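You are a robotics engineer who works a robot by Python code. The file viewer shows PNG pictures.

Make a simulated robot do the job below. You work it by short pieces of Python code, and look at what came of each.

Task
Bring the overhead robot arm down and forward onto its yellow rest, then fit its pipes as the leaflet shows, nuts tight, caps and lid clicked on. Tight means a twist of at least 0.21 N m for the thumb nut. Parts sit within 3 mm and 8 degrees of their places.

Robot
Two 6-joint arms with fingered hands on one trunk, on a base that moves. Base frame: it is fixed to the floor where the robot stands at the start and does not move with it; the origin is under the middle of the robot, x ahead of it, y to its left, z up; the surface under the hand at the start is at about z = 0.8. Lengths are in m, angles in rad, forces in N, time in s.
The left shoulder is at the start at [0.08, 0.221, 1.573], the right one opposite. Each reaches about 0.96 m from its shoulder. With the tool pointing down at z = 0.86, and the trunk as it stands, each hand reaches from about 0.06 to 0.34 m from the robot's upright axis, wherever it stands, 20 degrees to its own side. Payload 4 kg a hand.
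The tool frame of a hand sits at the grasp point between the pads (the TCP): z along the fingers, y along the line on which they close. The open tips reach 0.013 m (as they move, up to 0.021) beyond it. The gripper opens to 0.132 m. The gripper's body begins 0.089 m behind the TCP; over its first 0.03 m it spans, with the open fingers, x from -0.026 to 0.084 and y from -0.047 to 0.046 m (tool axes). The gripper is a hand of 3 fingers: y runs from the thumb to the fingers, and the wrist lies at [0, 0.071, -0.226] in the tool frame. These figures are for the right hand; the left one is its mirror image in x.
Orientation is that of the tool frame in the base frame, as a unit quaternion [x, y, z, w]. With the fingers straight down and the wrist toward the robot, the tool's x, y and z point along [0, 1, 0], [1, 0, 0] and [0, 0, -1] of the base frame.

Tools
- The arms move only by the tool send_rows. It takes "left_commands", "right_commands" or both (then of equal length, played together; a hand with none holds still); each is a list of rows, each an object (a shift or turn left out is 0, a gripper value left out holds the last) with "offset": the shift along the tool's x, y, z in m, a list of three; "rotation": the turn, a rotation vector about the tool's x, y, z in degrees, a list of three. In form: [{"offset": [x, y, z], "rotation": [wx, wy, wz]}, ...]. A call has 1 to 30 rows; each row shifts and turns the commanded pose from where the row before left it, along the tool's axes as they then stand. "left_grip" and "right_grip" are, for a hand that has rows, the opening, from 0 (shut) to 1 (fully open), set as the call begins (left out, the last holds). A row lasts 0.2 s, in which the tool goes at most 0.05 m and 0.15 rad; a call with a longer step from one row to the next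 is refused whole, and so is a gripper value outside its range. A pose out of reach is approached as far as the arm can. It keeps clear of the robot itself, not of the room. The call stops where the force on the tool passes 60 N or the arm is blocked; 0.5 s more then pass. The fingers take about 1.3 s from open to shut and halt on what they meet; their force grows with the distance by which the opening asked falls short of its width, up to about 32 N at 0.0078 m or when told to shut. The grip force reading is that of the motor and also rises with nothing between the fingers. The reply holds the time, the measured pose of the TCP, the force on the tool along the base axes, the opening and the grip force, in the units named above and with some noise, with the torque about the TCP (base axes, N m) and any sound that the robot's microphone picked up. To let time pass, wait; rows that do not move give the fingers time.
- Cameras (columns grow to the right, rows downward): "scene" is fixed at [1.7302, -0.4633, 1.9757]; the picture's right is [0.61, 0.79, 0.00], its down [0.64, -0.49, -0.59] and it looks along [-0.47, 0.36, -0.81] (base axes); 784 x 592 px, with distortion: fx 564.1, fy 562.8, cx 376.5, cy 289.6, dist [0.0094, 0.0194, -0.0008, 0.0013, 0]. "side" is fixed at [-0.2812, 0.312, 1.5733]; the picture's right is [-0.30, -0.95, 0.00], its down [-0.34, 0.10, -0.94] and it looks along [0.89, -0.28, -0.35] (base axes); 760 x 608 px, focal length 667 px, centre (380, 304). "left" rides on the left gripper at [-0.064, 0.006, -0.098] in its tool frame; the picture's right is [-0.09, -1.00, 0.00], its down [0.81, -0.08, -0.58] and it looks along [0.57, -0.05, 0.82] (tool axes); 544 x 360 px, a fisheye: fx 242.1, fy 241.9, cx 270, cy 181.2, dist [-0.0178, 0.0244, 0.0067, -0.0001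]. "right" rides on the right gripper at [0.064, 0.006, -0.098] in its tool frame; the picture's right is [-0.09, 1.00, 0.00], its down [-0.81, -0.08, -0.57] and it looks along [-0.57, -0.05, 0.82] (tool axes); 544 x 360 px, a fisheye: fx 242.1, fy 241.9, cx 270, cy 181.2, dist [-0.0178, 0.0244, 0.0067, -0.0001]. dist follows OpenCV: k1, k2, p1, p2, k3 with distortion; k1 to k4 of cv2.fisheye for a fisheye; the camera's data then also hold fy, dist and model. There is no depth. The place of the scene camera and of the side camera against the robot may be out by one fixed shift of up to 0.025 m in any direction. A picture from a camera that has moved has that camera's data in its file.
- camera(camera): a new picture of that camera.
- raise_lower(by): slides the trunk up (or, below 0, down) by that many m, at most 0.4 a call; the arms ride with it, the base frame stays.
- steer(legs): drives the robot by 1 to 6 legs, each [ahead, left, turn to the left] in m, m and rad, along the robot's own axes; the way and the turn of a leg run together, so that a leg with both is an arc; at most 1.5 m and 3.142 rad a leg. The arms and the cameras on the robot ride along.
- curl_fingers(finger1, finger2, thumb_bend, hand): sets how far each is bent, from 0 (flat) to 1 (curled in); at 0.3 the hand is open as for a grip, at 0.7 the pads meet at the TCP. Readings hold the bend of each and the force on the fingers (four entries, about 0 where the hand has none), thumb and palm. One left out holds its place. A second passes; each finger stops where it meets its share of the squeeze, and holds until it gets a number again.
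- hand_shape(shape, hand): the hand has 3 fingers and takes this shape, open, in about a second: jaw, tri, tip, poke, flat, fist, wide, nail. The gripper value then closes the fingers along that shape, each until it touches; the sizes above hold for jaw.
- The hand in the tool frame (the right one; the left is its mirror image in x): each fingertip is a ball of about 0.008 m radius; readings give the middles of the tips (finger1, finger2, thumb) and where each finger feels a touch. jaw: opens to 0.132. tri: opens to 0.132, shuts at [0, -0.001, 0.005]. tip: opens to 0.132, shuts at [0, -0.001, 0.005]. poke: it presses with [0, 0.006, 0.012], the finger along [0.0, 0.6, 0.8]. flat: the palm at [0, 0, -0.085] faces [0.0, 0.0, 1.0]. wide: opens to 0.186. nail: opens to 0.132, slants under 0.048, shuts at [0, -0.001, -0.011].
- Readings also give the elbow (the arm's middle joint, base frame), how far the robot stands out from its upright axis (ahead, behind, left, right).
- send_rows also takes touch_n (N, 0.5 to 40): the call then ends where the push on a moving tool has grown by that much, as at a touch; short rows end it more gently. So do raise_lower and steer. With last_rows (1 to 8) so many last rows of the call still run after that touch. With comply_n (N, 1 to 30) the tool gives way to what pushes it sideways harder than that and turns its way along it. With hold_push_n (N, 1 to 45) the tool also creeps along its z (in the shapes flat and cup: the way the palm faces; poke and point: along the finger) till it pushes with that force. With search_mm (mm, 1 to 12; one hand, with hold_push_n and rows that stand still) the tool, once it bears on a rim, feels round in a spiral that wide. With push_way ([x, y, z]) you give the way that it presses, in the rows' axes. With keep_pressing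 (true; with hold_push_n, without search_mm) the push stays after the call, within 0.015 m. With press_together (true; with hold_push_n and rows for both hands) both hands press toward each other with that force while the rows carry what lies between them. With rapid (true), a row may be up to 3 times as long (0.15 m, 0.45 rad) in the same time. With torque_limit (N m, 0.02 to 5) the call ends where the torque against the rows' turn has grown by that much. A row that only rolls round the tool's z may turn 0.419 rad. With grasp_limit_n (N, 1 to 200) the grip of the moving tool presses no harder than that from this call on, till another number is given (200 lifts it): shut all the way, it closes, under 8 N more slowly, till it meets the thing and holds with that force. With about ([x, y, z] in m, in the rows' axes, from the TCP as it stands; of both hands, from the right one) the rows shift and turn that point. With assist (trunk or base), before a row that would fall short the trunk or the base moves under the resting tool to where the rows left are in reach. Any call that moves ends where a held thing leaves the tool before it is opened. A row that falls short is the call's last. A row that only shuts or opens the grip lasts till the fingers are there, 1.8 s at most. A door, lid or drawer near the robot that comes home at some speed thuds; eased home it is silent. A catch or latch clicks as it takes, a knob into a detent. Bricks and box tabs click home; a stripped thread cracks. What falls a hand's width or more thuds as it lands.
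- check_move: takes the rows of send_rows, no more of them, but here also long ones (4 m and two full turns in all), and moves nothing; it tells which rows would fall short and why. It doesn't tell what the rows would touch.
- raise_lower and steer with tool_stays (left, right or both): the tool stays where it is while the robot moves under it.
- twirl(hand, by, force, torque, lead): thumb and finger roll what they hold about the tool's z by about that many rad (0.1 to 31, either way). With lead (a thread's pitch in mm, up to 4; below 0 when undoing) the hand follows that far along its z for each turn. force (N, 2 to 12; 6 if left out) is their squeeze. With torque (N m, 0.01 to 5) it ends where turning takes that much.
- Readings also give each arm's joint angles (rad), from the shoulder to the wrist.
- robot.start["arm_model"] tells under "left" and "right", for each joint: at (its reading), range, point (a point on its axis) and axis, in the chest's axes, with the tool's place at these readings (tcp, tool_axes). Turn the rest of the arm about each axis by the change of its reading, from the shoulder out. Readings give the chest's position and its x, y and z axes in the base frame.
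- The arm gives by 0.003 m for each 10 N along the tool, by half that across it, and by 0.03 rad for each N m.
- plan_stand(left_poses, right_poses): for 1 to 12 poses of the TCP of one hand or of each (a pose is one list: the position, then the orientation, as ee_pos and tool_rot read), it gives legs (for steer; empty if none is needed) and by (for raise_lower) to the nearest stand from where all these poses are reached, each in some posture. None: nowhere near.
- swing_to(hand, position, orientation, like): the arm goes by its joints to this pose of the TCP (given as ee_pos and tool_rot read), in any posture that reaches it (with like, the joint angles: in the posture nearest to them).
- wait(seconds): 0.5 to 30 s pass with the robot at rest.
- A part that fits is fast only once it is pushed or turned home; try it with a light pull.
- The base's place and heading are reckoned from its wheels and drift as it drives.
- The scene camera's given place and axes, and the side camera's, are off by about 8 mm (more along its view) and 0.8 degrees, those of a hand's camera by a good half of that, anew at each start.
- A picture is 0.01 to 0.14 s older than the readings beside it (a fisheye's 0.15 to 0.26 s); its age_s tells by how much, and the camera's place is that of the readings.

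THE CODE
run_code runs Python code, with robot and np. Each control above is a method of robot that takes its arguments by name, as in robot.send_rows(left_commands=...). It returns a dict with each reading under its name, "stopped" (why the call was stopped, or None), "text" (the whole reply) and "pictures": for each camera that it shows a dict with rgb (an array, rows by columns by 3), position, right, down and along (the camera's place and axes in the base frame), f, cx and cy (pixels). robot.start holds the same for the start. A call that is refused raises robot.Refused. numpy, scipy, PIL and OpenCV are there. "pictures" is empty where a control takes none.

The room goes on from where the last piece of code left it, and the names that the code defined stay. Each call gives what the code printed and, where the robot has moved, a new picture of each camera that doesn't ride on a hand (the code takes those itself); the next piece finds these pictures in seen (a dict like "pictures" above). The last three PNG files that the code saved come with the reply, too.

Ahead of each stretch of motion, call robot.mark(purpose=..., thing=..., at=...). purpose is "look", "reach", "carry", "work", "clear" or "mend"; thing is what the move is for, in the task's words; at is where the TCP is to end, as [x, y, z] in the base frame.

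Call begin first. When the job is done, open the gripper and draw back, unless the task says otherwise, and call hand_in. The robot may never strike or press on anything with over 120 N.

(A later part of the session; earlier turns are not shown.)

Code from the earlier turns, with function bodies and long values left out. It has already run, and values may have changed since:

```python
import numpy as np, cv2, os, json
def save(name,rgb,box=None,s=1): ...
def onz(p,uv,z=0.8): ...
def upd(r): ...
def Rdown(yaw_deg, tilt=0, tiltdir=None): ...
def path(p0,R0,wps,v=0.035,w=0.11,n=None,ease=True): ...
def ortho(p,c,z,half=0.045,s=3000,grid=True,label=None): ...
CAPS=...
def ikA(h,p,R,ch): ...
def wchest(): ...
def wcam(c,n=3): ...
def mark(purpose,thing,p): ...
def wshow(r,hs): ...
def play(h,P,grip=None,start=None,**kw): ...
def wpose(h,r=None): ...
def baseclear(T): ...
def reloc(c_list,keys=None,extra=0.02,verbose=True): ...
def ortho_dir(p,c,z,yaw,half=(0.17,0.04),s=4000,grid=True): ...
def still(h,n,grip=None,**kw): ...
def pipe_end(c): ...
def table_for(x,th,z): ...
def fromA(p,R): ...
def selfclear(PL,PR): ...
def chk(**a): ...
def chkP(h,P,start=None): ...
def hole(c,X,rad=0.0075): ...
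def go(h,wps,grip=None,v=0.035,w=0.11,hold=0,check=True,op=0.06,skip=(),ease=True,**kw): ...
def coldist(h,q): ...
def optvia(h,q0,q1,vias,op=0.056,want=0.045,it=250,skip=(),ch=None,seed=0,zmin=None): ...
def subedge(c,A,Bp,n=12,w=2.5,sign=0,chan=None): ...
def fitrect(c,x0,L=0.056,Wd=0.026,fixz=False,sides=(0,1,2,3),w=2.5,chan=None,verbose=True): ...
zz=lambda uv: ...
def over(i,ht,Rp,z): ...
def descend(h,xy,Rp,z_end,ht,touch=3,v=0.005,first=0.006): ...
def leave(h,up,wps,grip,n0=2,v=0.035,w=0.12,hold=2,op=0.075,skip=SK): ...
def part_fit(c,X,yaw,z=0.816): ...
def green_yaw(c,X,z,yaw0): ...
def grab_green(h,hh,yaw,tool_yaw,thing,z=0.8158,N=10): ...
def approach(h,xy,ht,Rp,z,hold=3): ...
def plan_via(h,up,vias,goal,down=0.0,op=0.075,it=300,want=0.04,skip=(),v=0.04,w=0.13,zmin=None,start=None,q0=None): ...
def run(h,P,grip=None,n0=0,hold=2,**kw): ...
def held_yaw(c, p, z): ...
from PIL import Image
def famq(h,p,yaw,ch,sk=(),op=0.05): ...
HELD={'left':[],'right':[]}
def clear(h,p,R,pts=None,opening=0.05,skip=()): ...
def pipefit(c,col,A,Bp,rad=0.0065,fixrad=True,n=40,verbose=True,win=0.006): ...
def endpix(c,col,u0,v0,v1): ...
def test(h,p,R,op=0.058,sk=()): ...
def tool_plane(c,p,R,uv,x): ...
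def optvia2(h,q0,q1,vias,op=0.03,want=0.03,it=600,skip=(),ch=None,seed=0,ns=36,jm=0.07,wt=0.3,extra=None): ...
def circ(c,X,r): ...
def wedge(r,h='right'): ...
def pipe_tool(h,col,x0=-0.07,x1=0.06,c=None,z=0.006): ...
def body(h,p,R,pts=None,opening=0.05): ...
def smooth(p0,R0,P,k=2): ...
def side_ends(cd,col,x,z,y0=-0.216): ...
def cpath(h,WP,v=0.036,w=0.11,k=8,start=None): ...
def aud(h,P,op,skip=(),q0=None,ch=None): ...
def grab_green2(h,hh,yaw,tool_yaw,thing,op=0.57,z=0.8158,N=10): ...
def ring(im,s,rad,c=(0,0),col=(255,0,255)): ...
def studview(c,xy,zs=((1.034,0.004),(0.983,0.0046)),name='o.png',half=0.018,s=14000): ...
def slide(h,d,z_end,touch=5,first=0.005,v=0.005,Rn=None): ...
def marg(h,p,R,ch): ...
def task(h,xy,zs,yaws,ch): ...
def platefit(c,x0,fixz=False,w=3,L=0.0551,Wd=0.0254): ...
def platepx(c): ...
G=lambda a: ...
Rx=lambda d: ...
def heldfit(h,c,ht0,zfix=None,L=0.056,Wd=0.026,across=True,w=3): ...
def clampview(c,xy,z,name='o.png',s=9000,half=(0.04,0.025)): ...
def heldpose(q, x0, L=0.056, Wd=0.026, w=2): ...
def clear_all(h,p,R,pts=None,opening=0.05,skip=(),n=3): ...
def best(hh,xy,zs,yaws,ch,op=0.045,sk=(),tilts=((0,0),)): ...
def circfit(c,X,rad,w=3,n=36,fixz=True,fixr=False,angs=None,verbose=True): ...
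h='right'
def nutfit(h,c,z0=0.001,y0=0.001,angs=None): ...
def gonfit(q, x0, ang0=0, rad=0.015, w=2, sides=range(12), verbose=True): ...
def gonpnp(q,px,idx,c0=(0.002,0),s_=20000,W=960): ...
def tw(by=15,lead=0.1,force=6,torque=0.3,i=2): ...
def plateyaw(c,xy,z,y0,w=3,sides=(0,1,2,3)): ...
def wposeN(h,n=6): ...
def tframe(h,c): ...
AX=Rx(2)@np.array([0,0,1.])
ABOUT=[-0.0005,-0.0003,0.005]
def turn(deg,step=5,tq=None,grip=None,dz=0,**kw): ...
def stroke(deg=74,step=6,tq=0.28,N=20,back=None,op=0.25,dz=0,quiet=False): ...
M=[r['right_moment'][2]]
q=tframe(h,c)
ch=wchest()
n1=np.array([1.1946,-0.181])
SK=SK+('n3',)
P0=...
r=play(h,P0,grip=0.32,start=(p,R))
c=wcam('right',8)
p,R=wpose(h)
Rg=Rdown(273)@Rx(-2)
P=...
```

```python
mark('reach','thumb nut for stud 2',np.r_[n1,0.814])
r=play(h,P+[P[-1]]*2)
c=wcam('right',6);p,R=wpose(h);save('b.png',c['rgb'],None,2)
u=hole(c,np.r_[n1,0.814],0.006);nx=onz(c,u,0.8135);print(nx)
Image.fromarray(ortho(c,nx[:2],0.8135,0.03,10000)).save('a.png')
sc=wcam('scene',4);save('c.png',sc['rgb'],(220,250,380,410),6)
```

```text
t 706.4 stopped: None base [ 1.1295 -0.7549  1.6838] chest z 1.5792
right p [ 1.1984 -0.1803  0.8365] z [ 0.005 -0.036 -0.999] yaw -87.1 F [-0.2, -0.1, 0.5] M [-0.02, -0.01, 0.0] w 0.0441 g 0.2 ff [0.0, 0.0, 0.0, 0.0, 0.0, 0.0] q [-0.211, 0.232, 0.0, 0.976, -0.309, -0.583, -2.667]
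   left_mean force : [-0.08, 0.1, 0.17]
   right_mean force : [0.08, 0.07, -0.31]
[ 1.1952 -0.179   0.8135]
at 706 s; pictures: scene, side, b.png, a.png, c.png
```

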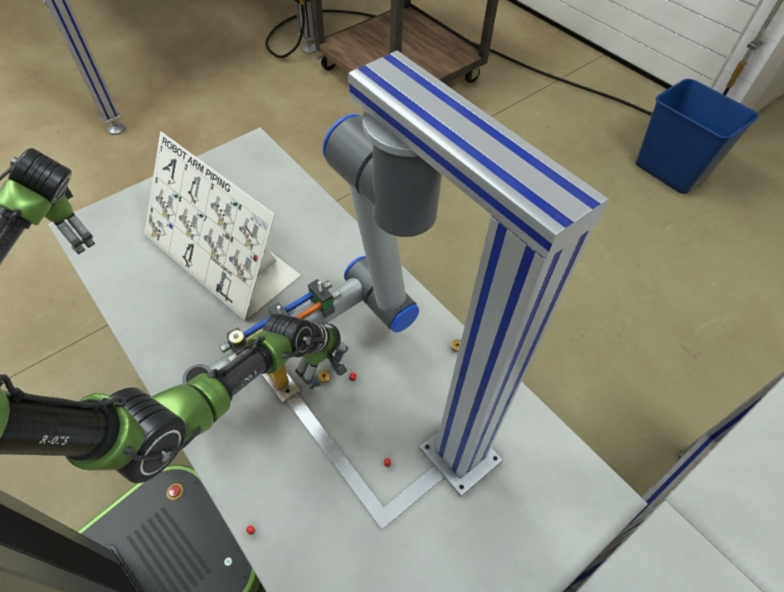

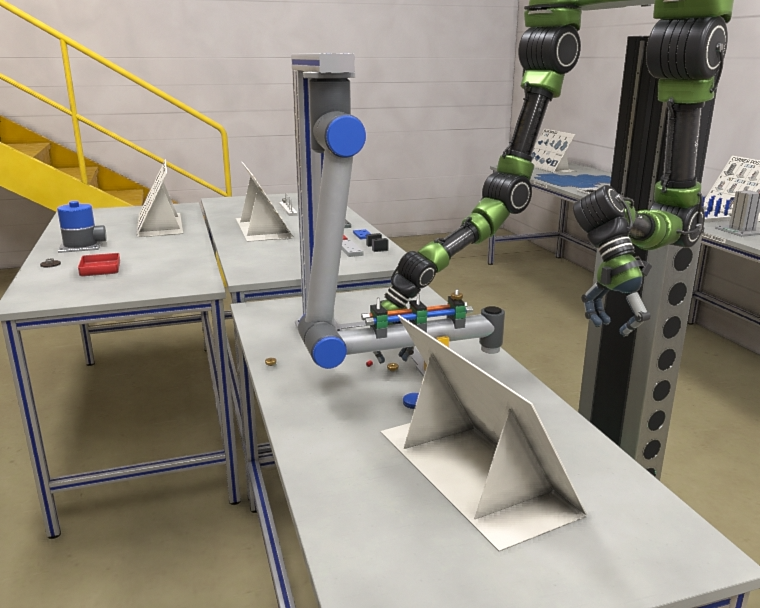

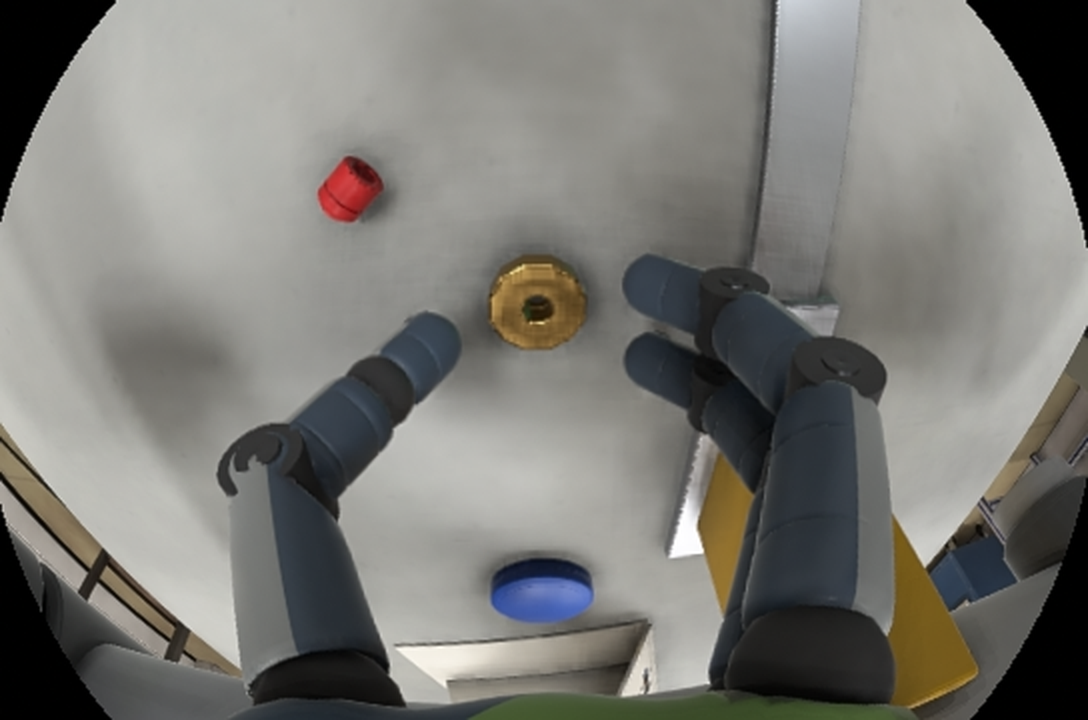

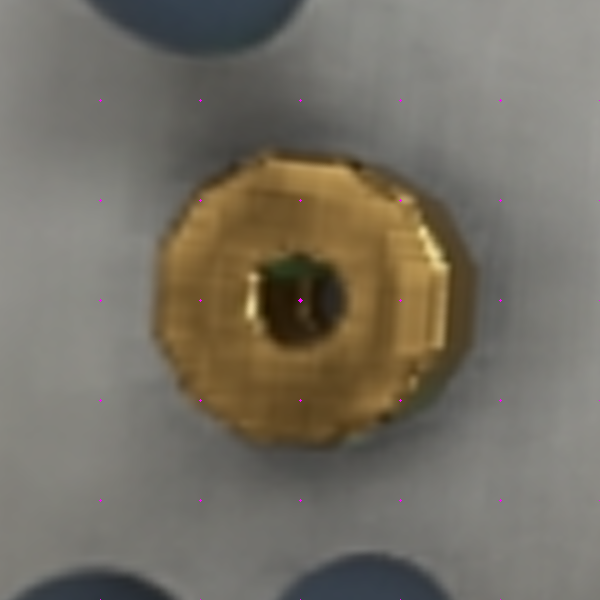

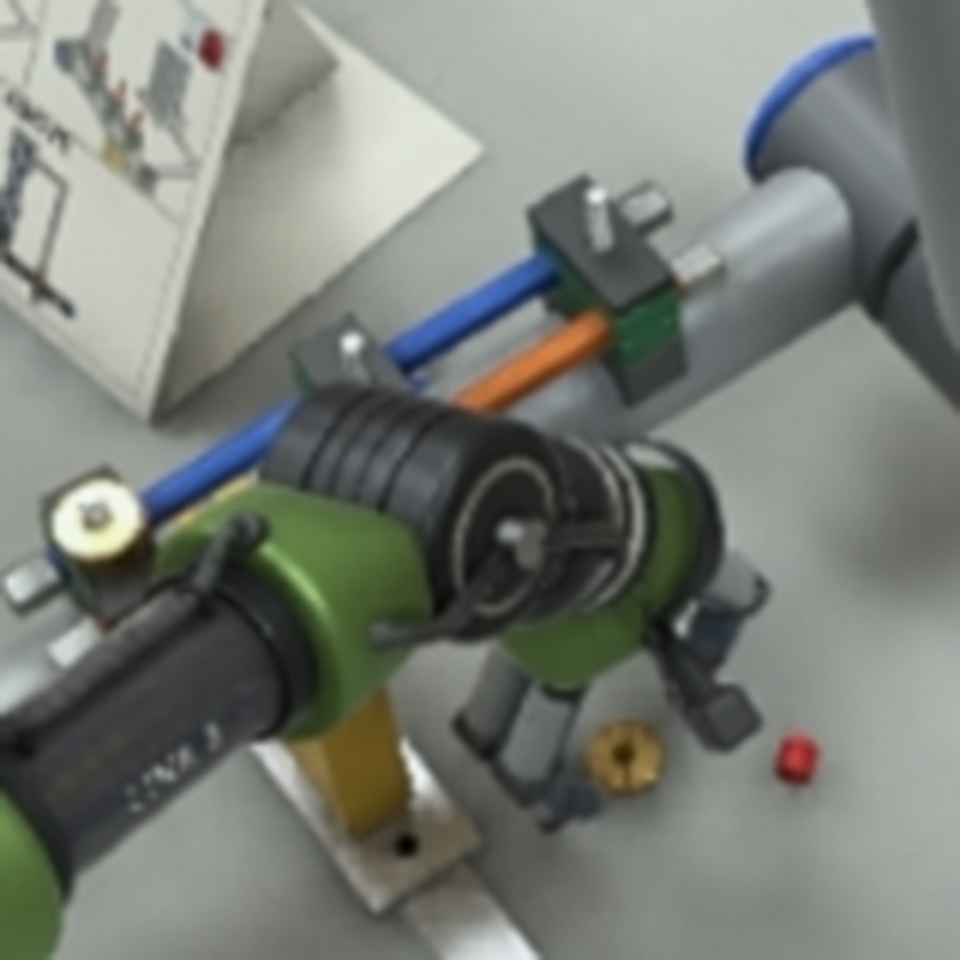

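```python
tg=np.array([1.1954,-0.179,0.8125])-Rg@np.array([0,0.0005,0.0])
P=path(p,R,[(tg+[0,0,0.006],Rg)],v=0.005,ease=False)+[(tg+[0,0,d],Rg) for d in (0.004,0.002,0.0005,-0.001,-0.002)]
r=play(h,P,start=(p,R),touch_n=3.5)
c=wcam('right',4);q=tframe(h,c);Image.fromarray(ortho(q,(0,0),0.001,0.035,10000)).save('a.png');print(onz(q,hole(q,np.array([0,0,0.001]),0.006),0.001))
```

```text
t 708.7 stopped: stopped in row 9 (right hand): the force on the tool changed by as much as was asked; the commanded pose now lies on the row's line, as far along as the tool got base [ 1.1295 -0.7549  1.6838] chest z 1.5791
right p [ 1.1939 -0.176   0.8149] z [ 0.005 -0.031 -1.   ] yaw -87.0 F [0.8, -0.3, 1.4] M [0.08, 0.0, -0.04] w 0.0423 g 0.2 ff [0.0, 0.0, 0.1, 0.2, 2.3, 0.1] q [-0.216, 0.295, 0.0, 0.81, -0.374, -0.485, -2.588]
   right_touch : [None, None, [-0.0019, -0.0325, 0.0142]]
   stopped in row 9 (right hand) : the force on the tool changed by as much as was asked; the commanded pose now lies on the row's line, as far along as the tool got
Traceback (most recent call last):
  File "code230", line 4, in <module>
    c=wcam('right',4);q=tframe(h,c);Image.fromarray(ortho(q,(0,0),0.001,0.035,10000)).save('a.png');print(onz(q,hole(q,np.array([0,0,0.001]),0.006),0.001))
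                                                                                                          ~~~^^^^^^^^^^^^^^^^^^^^^^^^^^^^^^^^^^^^^^^^^^^^^
  File "code2", line 35, in onz
    v=ray(p,uv);o=p['position']
  File "code2", line 6, in ray
    uv=np.array(uv,float).reshape(-1,1,2)
ValueError: cannot reshape array of size 1 into shape (1,2)
at 709 s; pictures: scene, side, a.png
```

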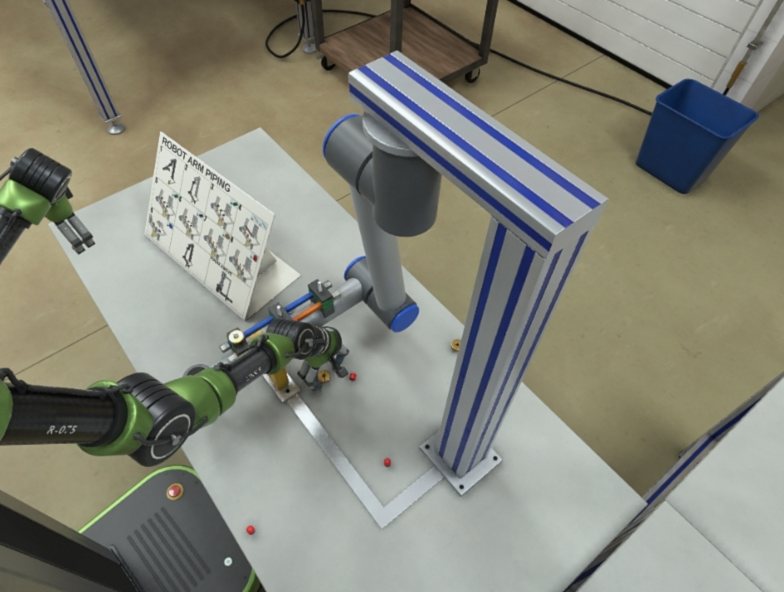

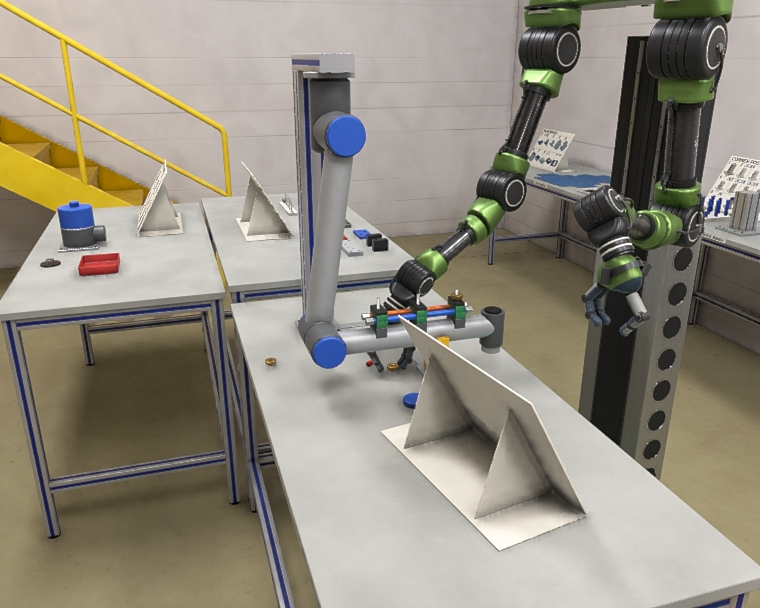

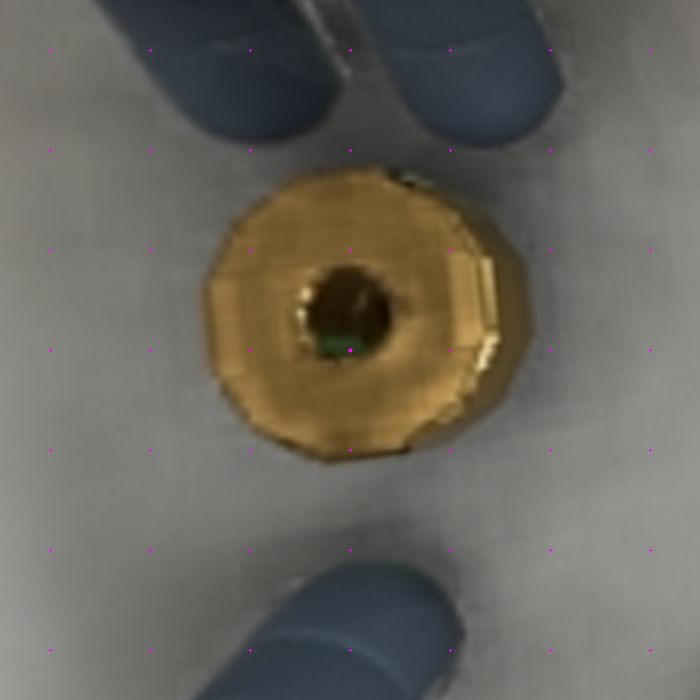

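```python
r=upd(robot.send_rows(right_commands=[{'offset':[0,0.003,0.0002]},{}]));wshow(r,[h])
r=still(h,1,grip=0,grasp_limit_n=8)
p,R=wpose(h);mark('carry','thumb nut for stud 2',[1.116,-0.217,1.026])
P=[(p+[a,0,d],R) for a,d in ((0,0.002),(0,0.006),(0.001,0.013),(0.004,0.022),(0.008,0.034))]
r=play(h,P+[P[-1]],start=(p,R))
c=wcam('right',8);q=tframe(h,c);Image.fromarray(ortho(q,(0.002,0),0.0,0.024,20000,grid=True)).save('a.png');print(r['right_fingertips'])
```

```text
t 709.7 stopped: None base [ 1.1295 -0.7549  1.6838] chest z 1.5792
right p [ 1.1951 -0.1801  0.8153] z [-0.001 -0.036 -0.999] yaw -87.0 F [-0.2, 0.8, 2.7] M [0.09, -0.03, 0.0] w 0.0437 g 0.1 ff [0.1, 0.0, 0.0, 0.0, 2.4, 0.0] q [-0.215, 0.283, 0.0, 0.829, -0.354, -0.492, -2.604]
   right_touch : [None, None, [0.0016, -0.0336, 0.0154]]
t 711.3 stopped: None base [ 1.1295 -0.7549  1.6838] chest z 1.5792
right p [ 1.1958 -0.1811  0.8134] z [-0.001 -0.039 -0.999] yaw -86.9 F [-0.1, 0.9, 2.5] M [0.01, 0.02, 0.03] w 0.0226 g 7.7 ff [4.6, 3.3, 0.1, 0.0, 9.9, 0.1] q [-0.213, 0.286, 0.0, 0.822, -0.354, -0.49, -2.606]
   left_mean force : [-0.13, -0.11, -0.02]
   right_mean force : [-0.12, 0.79, 2.57]
   right_touch : [[0.0092, 0.0138, 0.005], [-0.0083, 0.0126, 0.004], [0.002, -0.0144, 0.006]]
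  tips [[0.0123, 0.0194, 0.0055], [-0.012, 0.0182, 0.0052], [0.0005, -0.0205, 0.0031]]
t 712.8 stopped: None base [ 1.1295 -0.7549  1.6838] chest z 1.5792
right p [ 1.2029 -0.1805  0.8472] z [-0.003 -0.038 -0.999] yaw -87.0 F [0.5, -0.6, -0.2] M [0.0, 0.03, 0.02] w 0.0209 g 5.5 ff [3.6, 2.2, 0.0, 0.0, 5.4, 0.0] q [-0.197, 0.211, 0.0, 1.037, -0.265, -0.62, -2.716]
   right_touch : [[0.009, 0.0124, 0.005], [-0.0085, 0.0124, 0.0055], [0.0018, -0.0144, 0.0044]]
[[0.0123, 0.0194, 0.0055], [-0.012, 0.0182, 0.0052], [0.0003, -0.0194, 0.0047]]
at 713 s; pictures: scene, side, a.png
```

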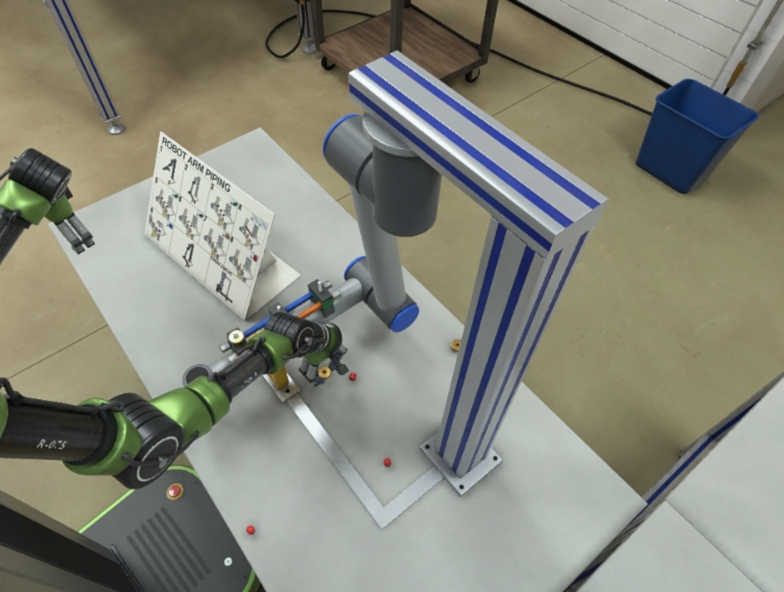

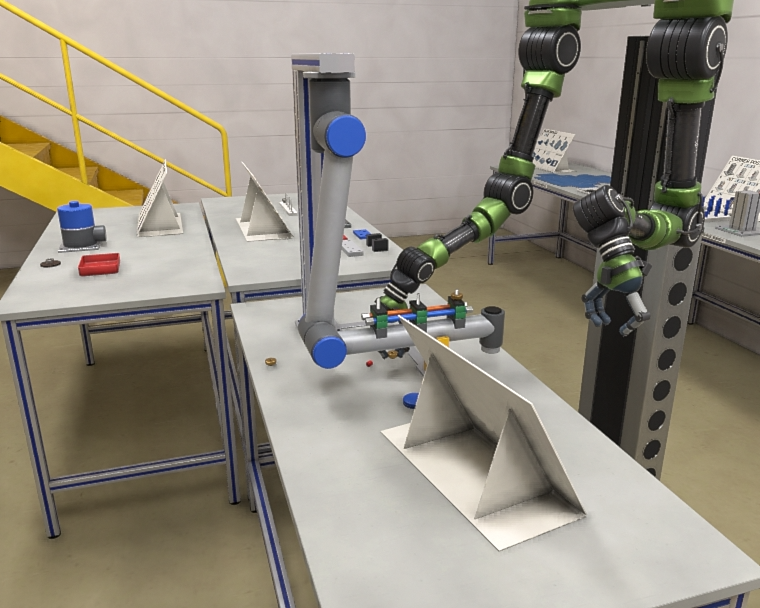

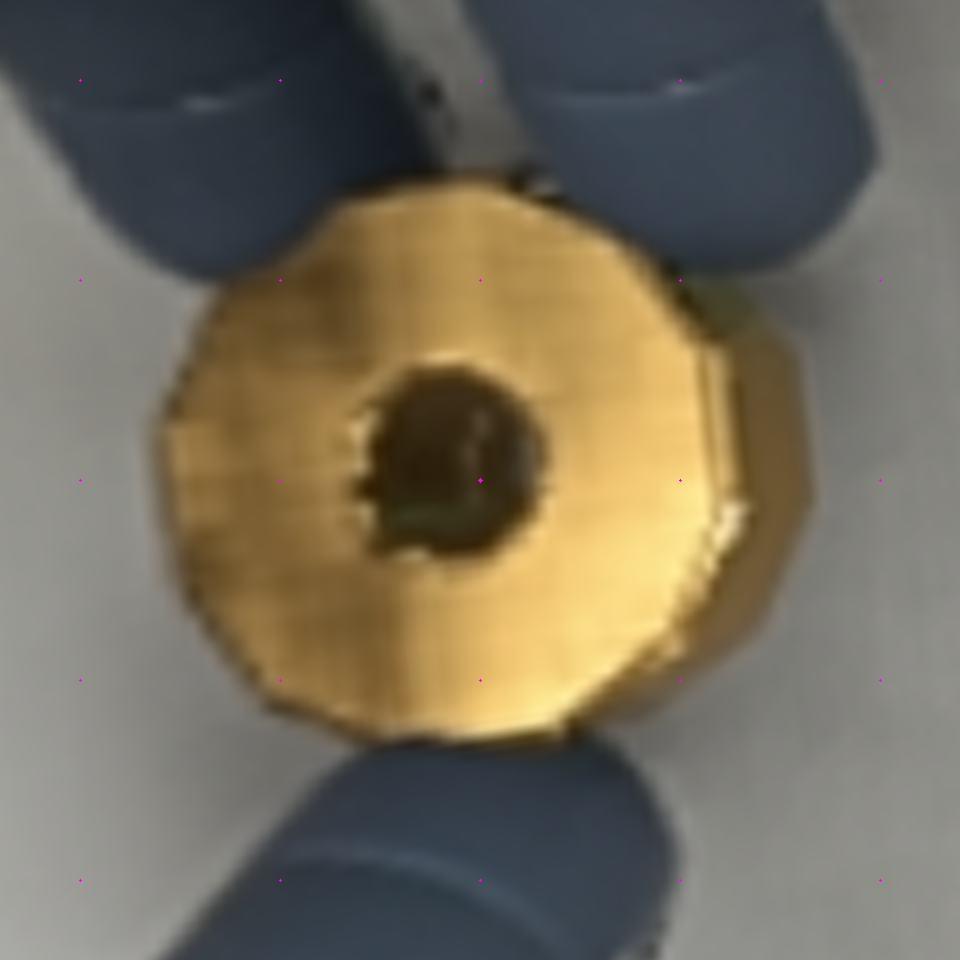

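```python
g=gonpnp(q,[(745,517),(725,355),(465,175),(330,205),(145,425),(170,580),(258,705),(565,750),(680,655)],[0,1,3,4,6,7,8,10,11])
HELD['right']=[((0,0,0.004),0.015)]
Rn=Rdown(284)@Rx(-2);tg=np.array([1.1155,-0.2165,1.083])
P=cpath(h,[((1.218,-0.185,0.92),Rg),((1.222,-0.195,1.02),Rdown(276)@Rx(-2)),((1.17,-0.21,1.09),Rdown(281)@Rx(-2)),(tg,Rn)],v=0.028,w=0.1,k=6)
aud(h,P,0.022);assert chkP(h,P)
r=play(h,P+[P[-1]]*2)
c=wcam('right',6);p,R=wpose(h)
nb=np.array([g[0],g[1],g[2]])+Rx(2)@np.array([0,0,0.014]);hbw=p+R@nb;print(nb,hbw)
studview(c,hbw[:2],zs=((1.035,0.004),(1.007,0.004)),name='a.png')
xp=fitrect(c,[hbw[0],hbw[1],1.007,0],L=0.056,Wd=0.026,fixz=True,w=4,sides=(0,1,2));clampview(c,hbw[:2],1.007,'b.png')
```

```text
gon [-0.0001  0.0003  0.0005] [-2.5 -0.7 -8.1] 0.4
right 14 clear [19, 26, 34, 44, 51, 52, 57, 61, 66, 67, 57, 41, 32, 29] (0.019, 'hand-p2') ikerr 0.0001 jm 0.01 col 0.228 dq 0.13 qend [-0.39  0.17  0.    1.79 -0.16 -1.32 -2.9 ]
t 716.0 stopped: None base [ 1.1295 -0.7549  1.6838] chest z 1.5792
right p [ 1.1157 -0.2175  1.0831] z [ 0.012 -0.03  -0.999] yaw -75.8 F [-0.6, 0.0, 0.2] M [0.0, 0.01, -0.02] w 0.022 g 5.9 ff [3.7, 2.4, 0.1, 0.1, 5.8, 0.1] q [-0.394, 0.152, 0.0, 1.817, -0.166, -1.321, -2.896]
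   left_mean force : [-0.15, 0.08, -0.03]
   right_mean force : [-0.76, 0.3, -0.22]
   right_touch : [[0.0089, 0.013, 0.005], [-0.0084, 0.0127, 0.0046], [0.0021, -0.013, 0.0032]]
[-0.0001 -0.0002  0.0145] [ 1.1157 -0.2178  1.0686]
rect [ 1.1171 -0.2147  1.007 ] yaw -0.52 med res 0.26 [11, 11, 12]
at 716 s; pictures: scene, side, a.png, b.png
```

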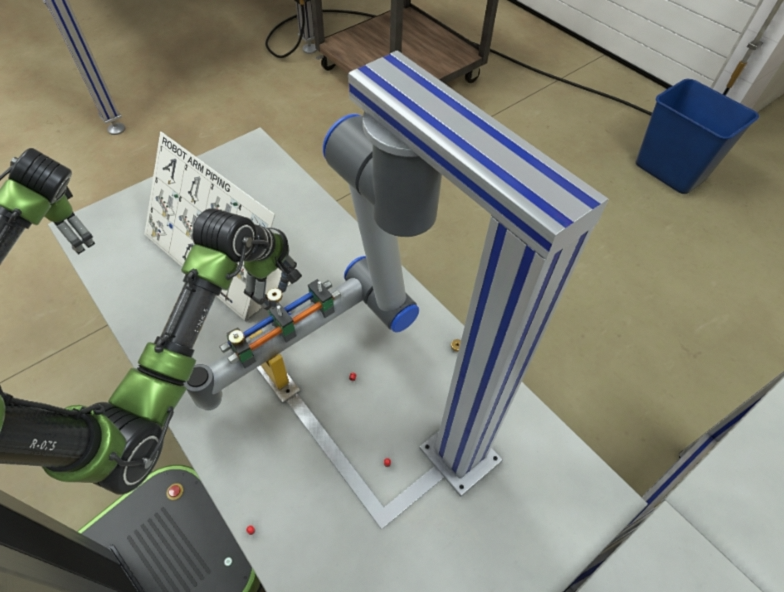

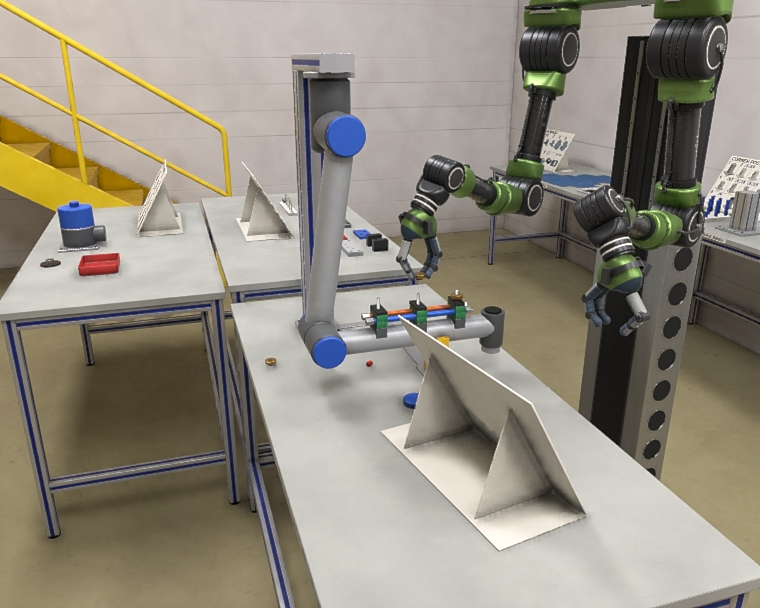

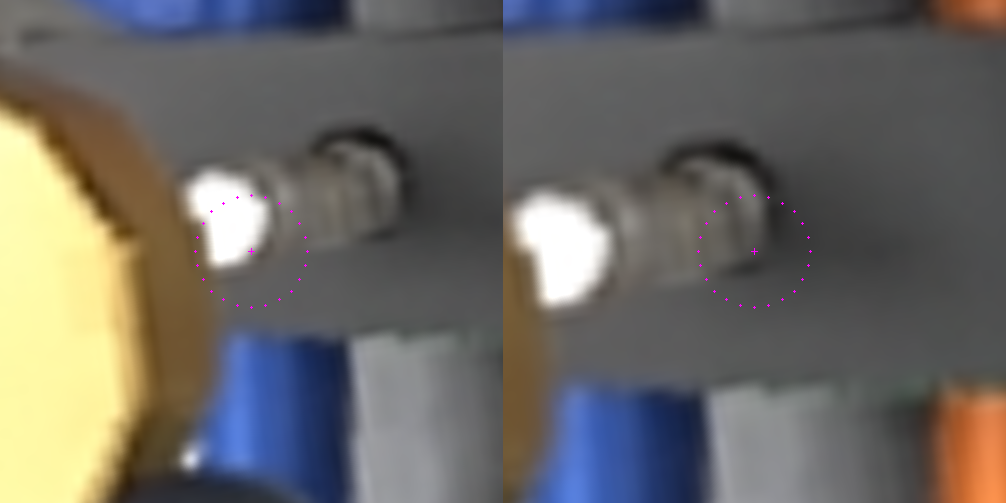

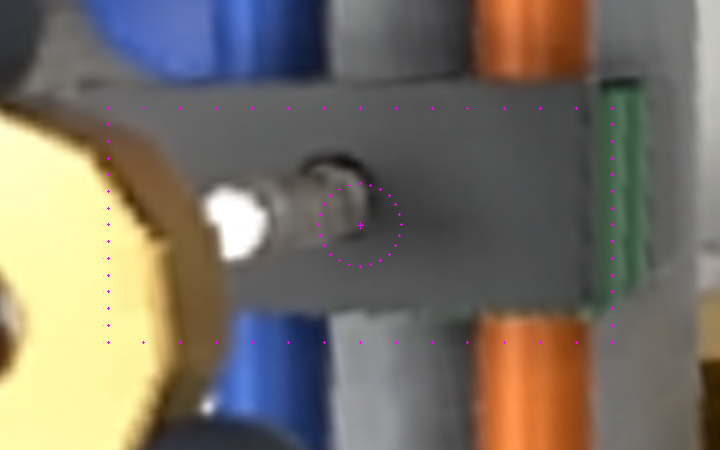

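```python
nb=np.array([-0.0001,0.0004,0.0145])
a=p[:2]+[-0.0024,0.003]
P=path(p,R,[(np.r_[a,1.066],R),(np.r_[a,1.0545],R)],v=0.008,ease=False)
r=play(h,P+[P[-1]]*2,start=(p,R))
c=wcam('right',8);p,R=wpose(h);hbw=p+R@nb;print(hbw)
studview(c,hbw[:2],zs=((p[2]-0.0005,0.0148),(1.007,0.004)),name='a.png',half=0.02);clampview(c,hbw[:2],1.007,'b.png')
```

```text
t 717.3 stopped: None base [ 1.1295 -0.7549  1.6838] chest z 1.5792
right p [ 1.1134 -0.214   1.0544] z [ 0.008 -0.029 -1.   ] yaw -75.8 F [-1.0, 0.5, -1.2] M [0.01, -0.04, 0.0] w 0.022 g 5.1 ff [3.7, 2.4, 0.0, 0.0, 5.7, 0.1] q [-0.398, 0.143, 0.0, 1.744, -0.171, -1.241, -2.878]
   left_mean force : [-0.4, -0.12, -0.09]
   right_mean force : [0.11, 0.25, -0.4]
   right_touch : [[0.0085, 0.013, 0.005], [-0.0084, 0.0123, 0.0051], [0.001, -0.0132, 0.0036]]
[ 1.1135 -0.2148  1.0399]
at 717 s; pictures: scene, side, a.png, b.png
```

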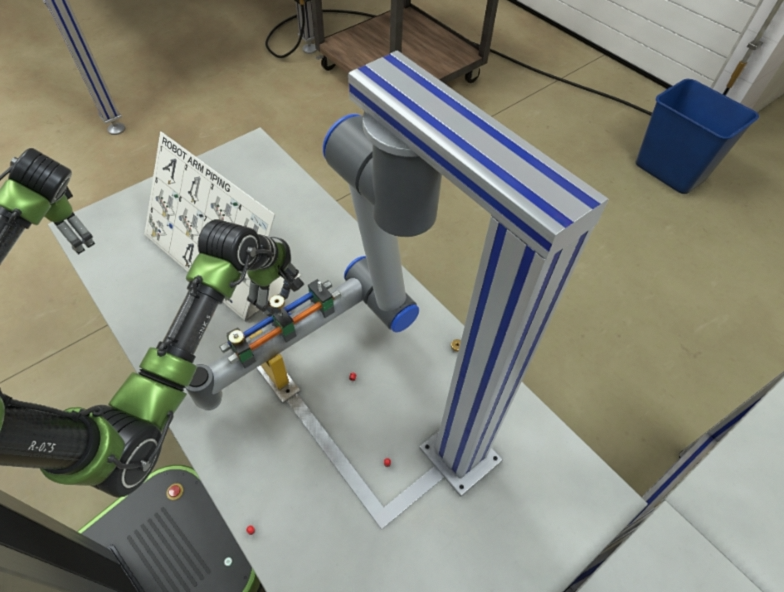

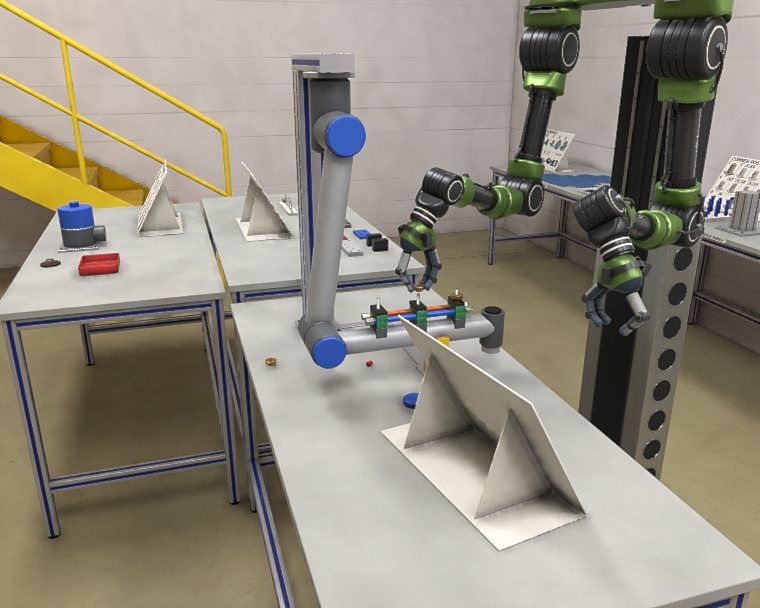

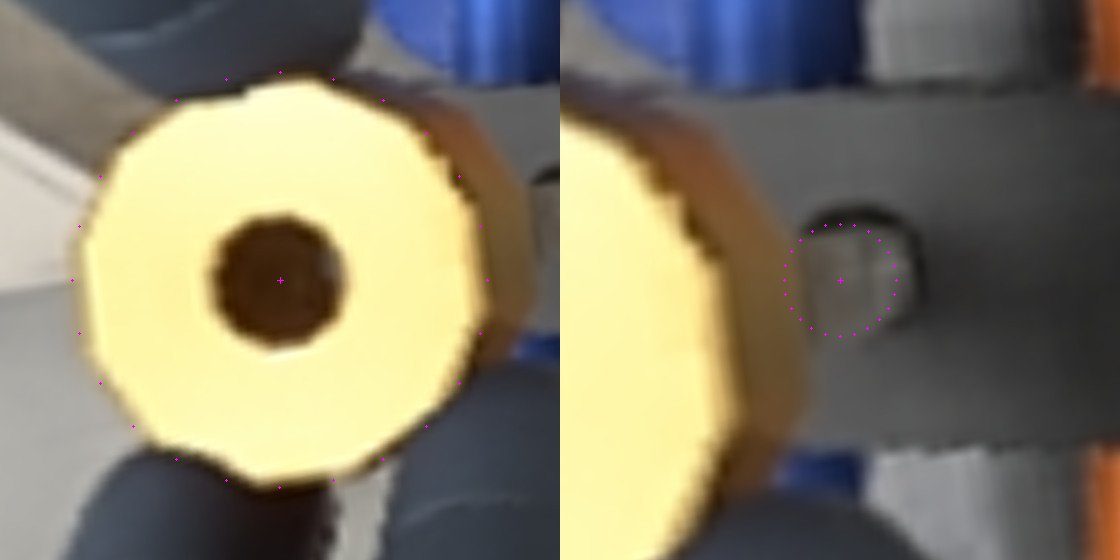

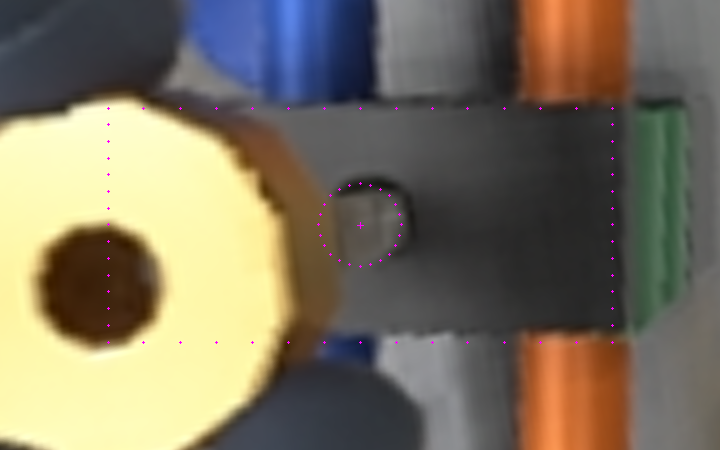

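```python
a=p[:2]+[0.0012,0.0002]
P=[(np.r_[a,p[2]-0.001],R)];P+=path(*P[-1],[(np.r_[a,1.045],R)],v=0.002,ease=False);P+=path(*P[-1],[(np.r_[a,1.029],R)],v=0.004,ease=False);P+=path(*P[-1],[(np.r_[a,1.022],R)],v=0.0015,ease=False)
r=play(h,P,start=(p,R),touch_n=4)
c=wcam('right',6);q=tframe(h,c);Image.fromarray(ortho(q,(0.002,0),0.0,0.024,20000,grid=True)).save('a.png')
sd=wcam('side',6);save('c.png',sd['rgb'],(380,245,460,335),10)
```

```text
t 720.9 stopped: stopped in row 16 (right hand): the force on the tool changed by as much as was asked; the commanded pose now lies on the row's line, as far along as the tool got base [ 1.1295 -0.7549  1.6838] chest z 1.5787
right p [ 1.115  -0.2143  1.0271] z [ 0.012 -0.034 -0.999] yaw -75.9 F [0.3, -2.9, 1.1] M [-0.05, -0.02, 0.01] w 0.0213 g 7.6 ff [5.7, 4.0, 0.1, 0.0, 6.3, 0.0] q [-0.394, 0.133, 0.0, 1.676, -0.175, -1.164, -2.868]
   right_touch : [[0.0091, 0.0135, 0.0045], [-0.0078, 0.0118, 0.0047], [0.0019, -0.0129, 0.004]]
   stopped in row 16 (right hand) : the force on the tool changed by as much as was asked; the commanded pose now lies on the row's line, as far along as the tool got
at 721 s; pictures: scene, side, a.png, c.png
```

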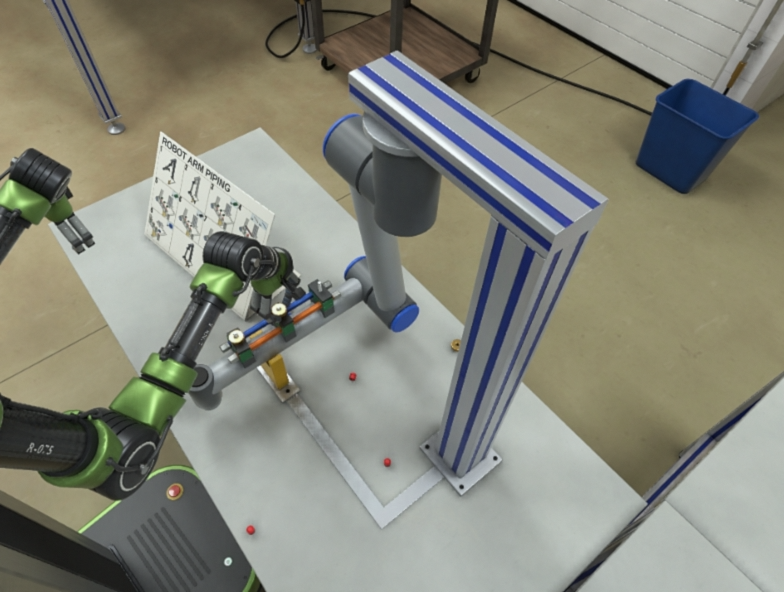

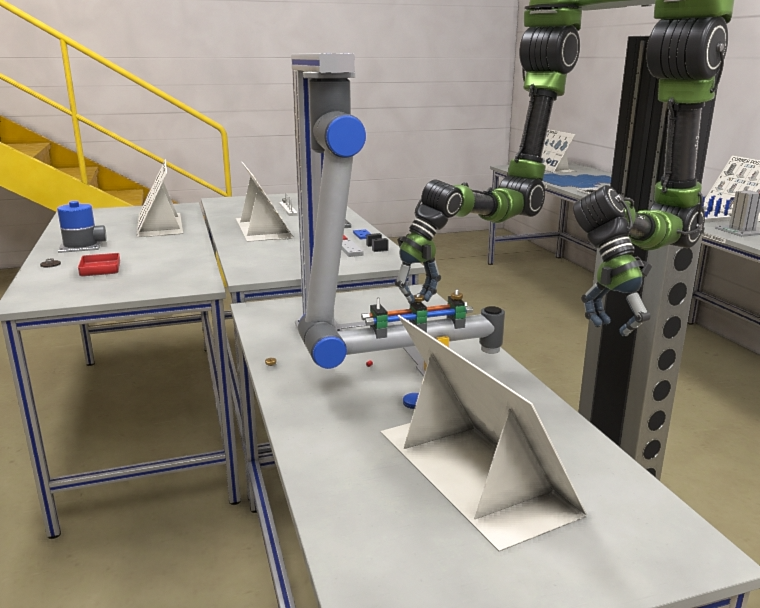

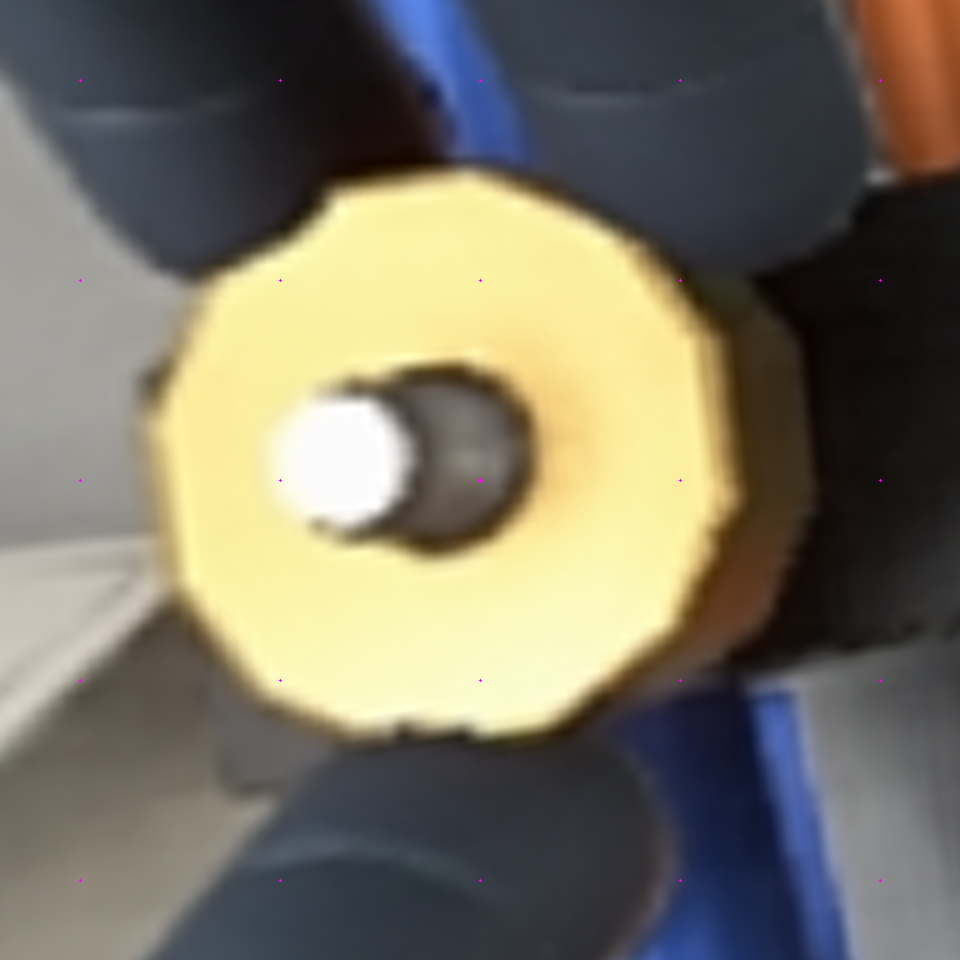

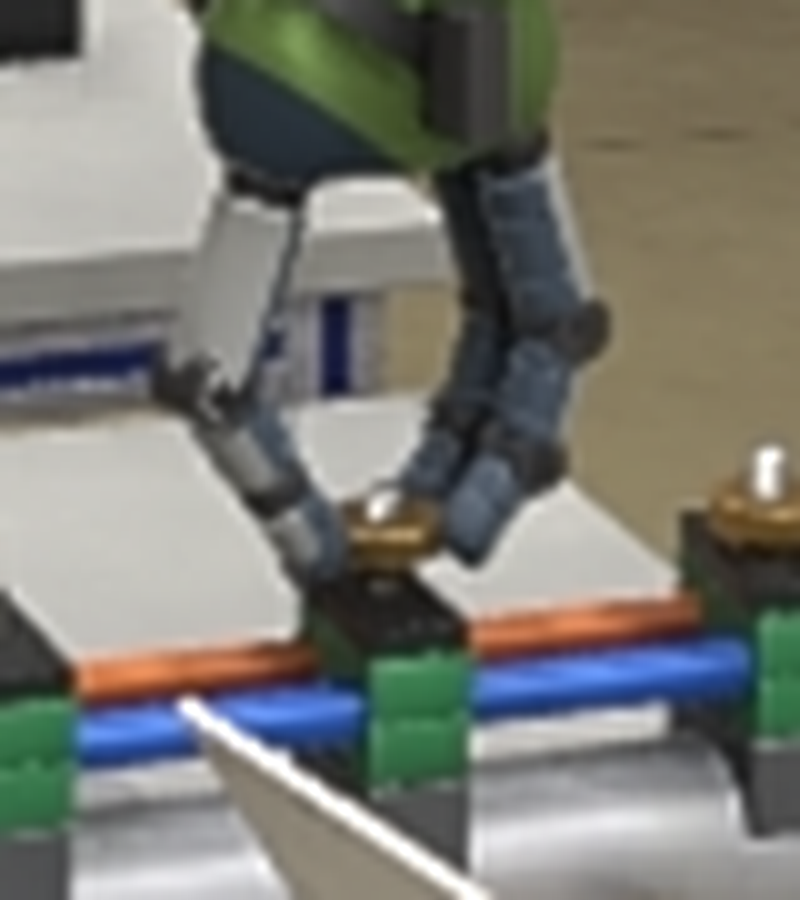

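```python
r=upd(robot.send_rows(right_commands=[{'offset':[0,0.0007,0.0004]}]+[{'offset':(AX*0.0008).tolist()}]*4,touch_n=3.5));wshow(r,[h])
p,R=wpose(h);mark('work','thumb nut on stud 2',p+[0,0,-0.004]);z_start=p[2]
def stroke(deg=78,step=8,tq=0.15,N=10,back=None,op=0.25,dz=0,bdz=0,shift=(0,0)):
    b=deg if back is None else back
    if b>0:
        n=int(np.ceil((b-1)/14));rw=[{'rotation':(AX*-1).tolist()}]+[{'rotation':(AX*-(b-1)/n).tolist(),'offset':(AX*bdz/n).tolist()} for _ in range(n)]
        rw[-1]['offset']=(np.array(rw[-1]['offset'])+[shift[0],shift[1],0]).tolist()
        r=upd(robot.send_rows(right_commands=rw,about=ABOUT,right_grip=op,rapid=True))
        if r['stopped']: wshow(r,['right']);return r
    n=int(np.ceil((deg-1)/step));rw=[{'rotation':(AX*0.5).tolist()}]*2+[{'rotation':(AX*(deg-1)/n).tolist(),'offset':(AX*dz/n).tolist()}]*n
    r=upd(robot.send_rows(right_commands=rw,about=ABOUT,right_grip=0,grasp_limit_n=N,torque_limit=tq))
    print('t',r['time'],r['stopped'],'z',round(r['right_ee_pos'][2],4),'F',r['right_contact_force'],'Mz',r['right_moment'][2],'w',r['right_width'],'touch',r.get('right_touch'));return r
def protr(c):
    q=tframe('right',c);im=ortho(q,(0.002,0),0.001,0.024,20000,grid=True);return im
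print(chk(right_commands=[{'rotation':(AX*8).tolist()}]*10))
r=turn(78,8,0.15,dz=0.00027)
for k in range(2):
    if r['stopped']: break
    r=stroke(dz=0.00027)
c=wcam('right',6);Image.fromarray(protr(c)).save('a.png');p,R=wpose(h);clampview(c,p[:2],1.007,'b.png',half=(0.04,0.035))
```

```text
t 722.6 stopped: stopped in row 5 (right hand): the force on the tool changed by as much as was asked; the commanded pose now lies on the row's line, as far along as the tool got base [ 1.1295 -0.7549  1.6838] chest z 1.5787
right p [ 1.115  -0.2147  1.0271] z [ 0.011 -0.032 -0.999] yaw -75.9 F [0.3, -1.1, -0.2] M [-0.04, 0.0, 0.03] w 0.0214 g 8.3 ff [5.6, 4.1, 0.1, 0.0, 7.3, 0.1] q [-0.394, 0.131, 0.0, 1.677, -0.175, -1.162, -2.868]
   right_touch : [[0.009, 0.0128, 0.0045], [-0.0084, 0.0114, 0.0052], [0.0022, -0.0131, 0.0044]]
   stopped in row 5 (right hand) : the force on the tool changed by as much as was asked; the commanded pose now lies on the row's line, as far along as the tool got
True
t 725.2 stopped: None base [ 1.1295 -0.7549  1.6838] chest z 1.5799
right p [ 1.1145 -0.2147  1.0276] z [-0.026 -0.007 -1.   ] yaw -154.2 F [1.8, 0.2, -0.6] M [0.0, -0.05, 0.01] w 0.0209 g 6.0 ff [4.5, 2.0, 0.0, 0.1, 7.7, 0.0] q [-0.492, 0.305, 0.0, 1.442, -0.684, -1.799, -1.557]
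   right_touch : [[0.0108, 0.0125, 0.0049], [-0.0074, 0.0106, 0.0053], [0.002, -0.0151, 0.0036]]
t 730.0 None z 1.0272 F [4.6, -1.8, 0.1] Mz 0.0 w 0.0205 touch [[0.0073, 0.0133, 0.0054], [-0.0063, 0.0139, 0.0053], [-0.0014, -0.013, 0.0033]]
t 734.7 None z 1.0263 F [4.1, 4.0, 0.4] Mz 0.03 w 0.022 touch [[0.0098, 0.0133, 0.0054], [-0.0078, 0.011, 0.0043], [0.0014, -0.0129, 0.0037]]
at 735 s; pictures: scene, side, a.png, b.png
```

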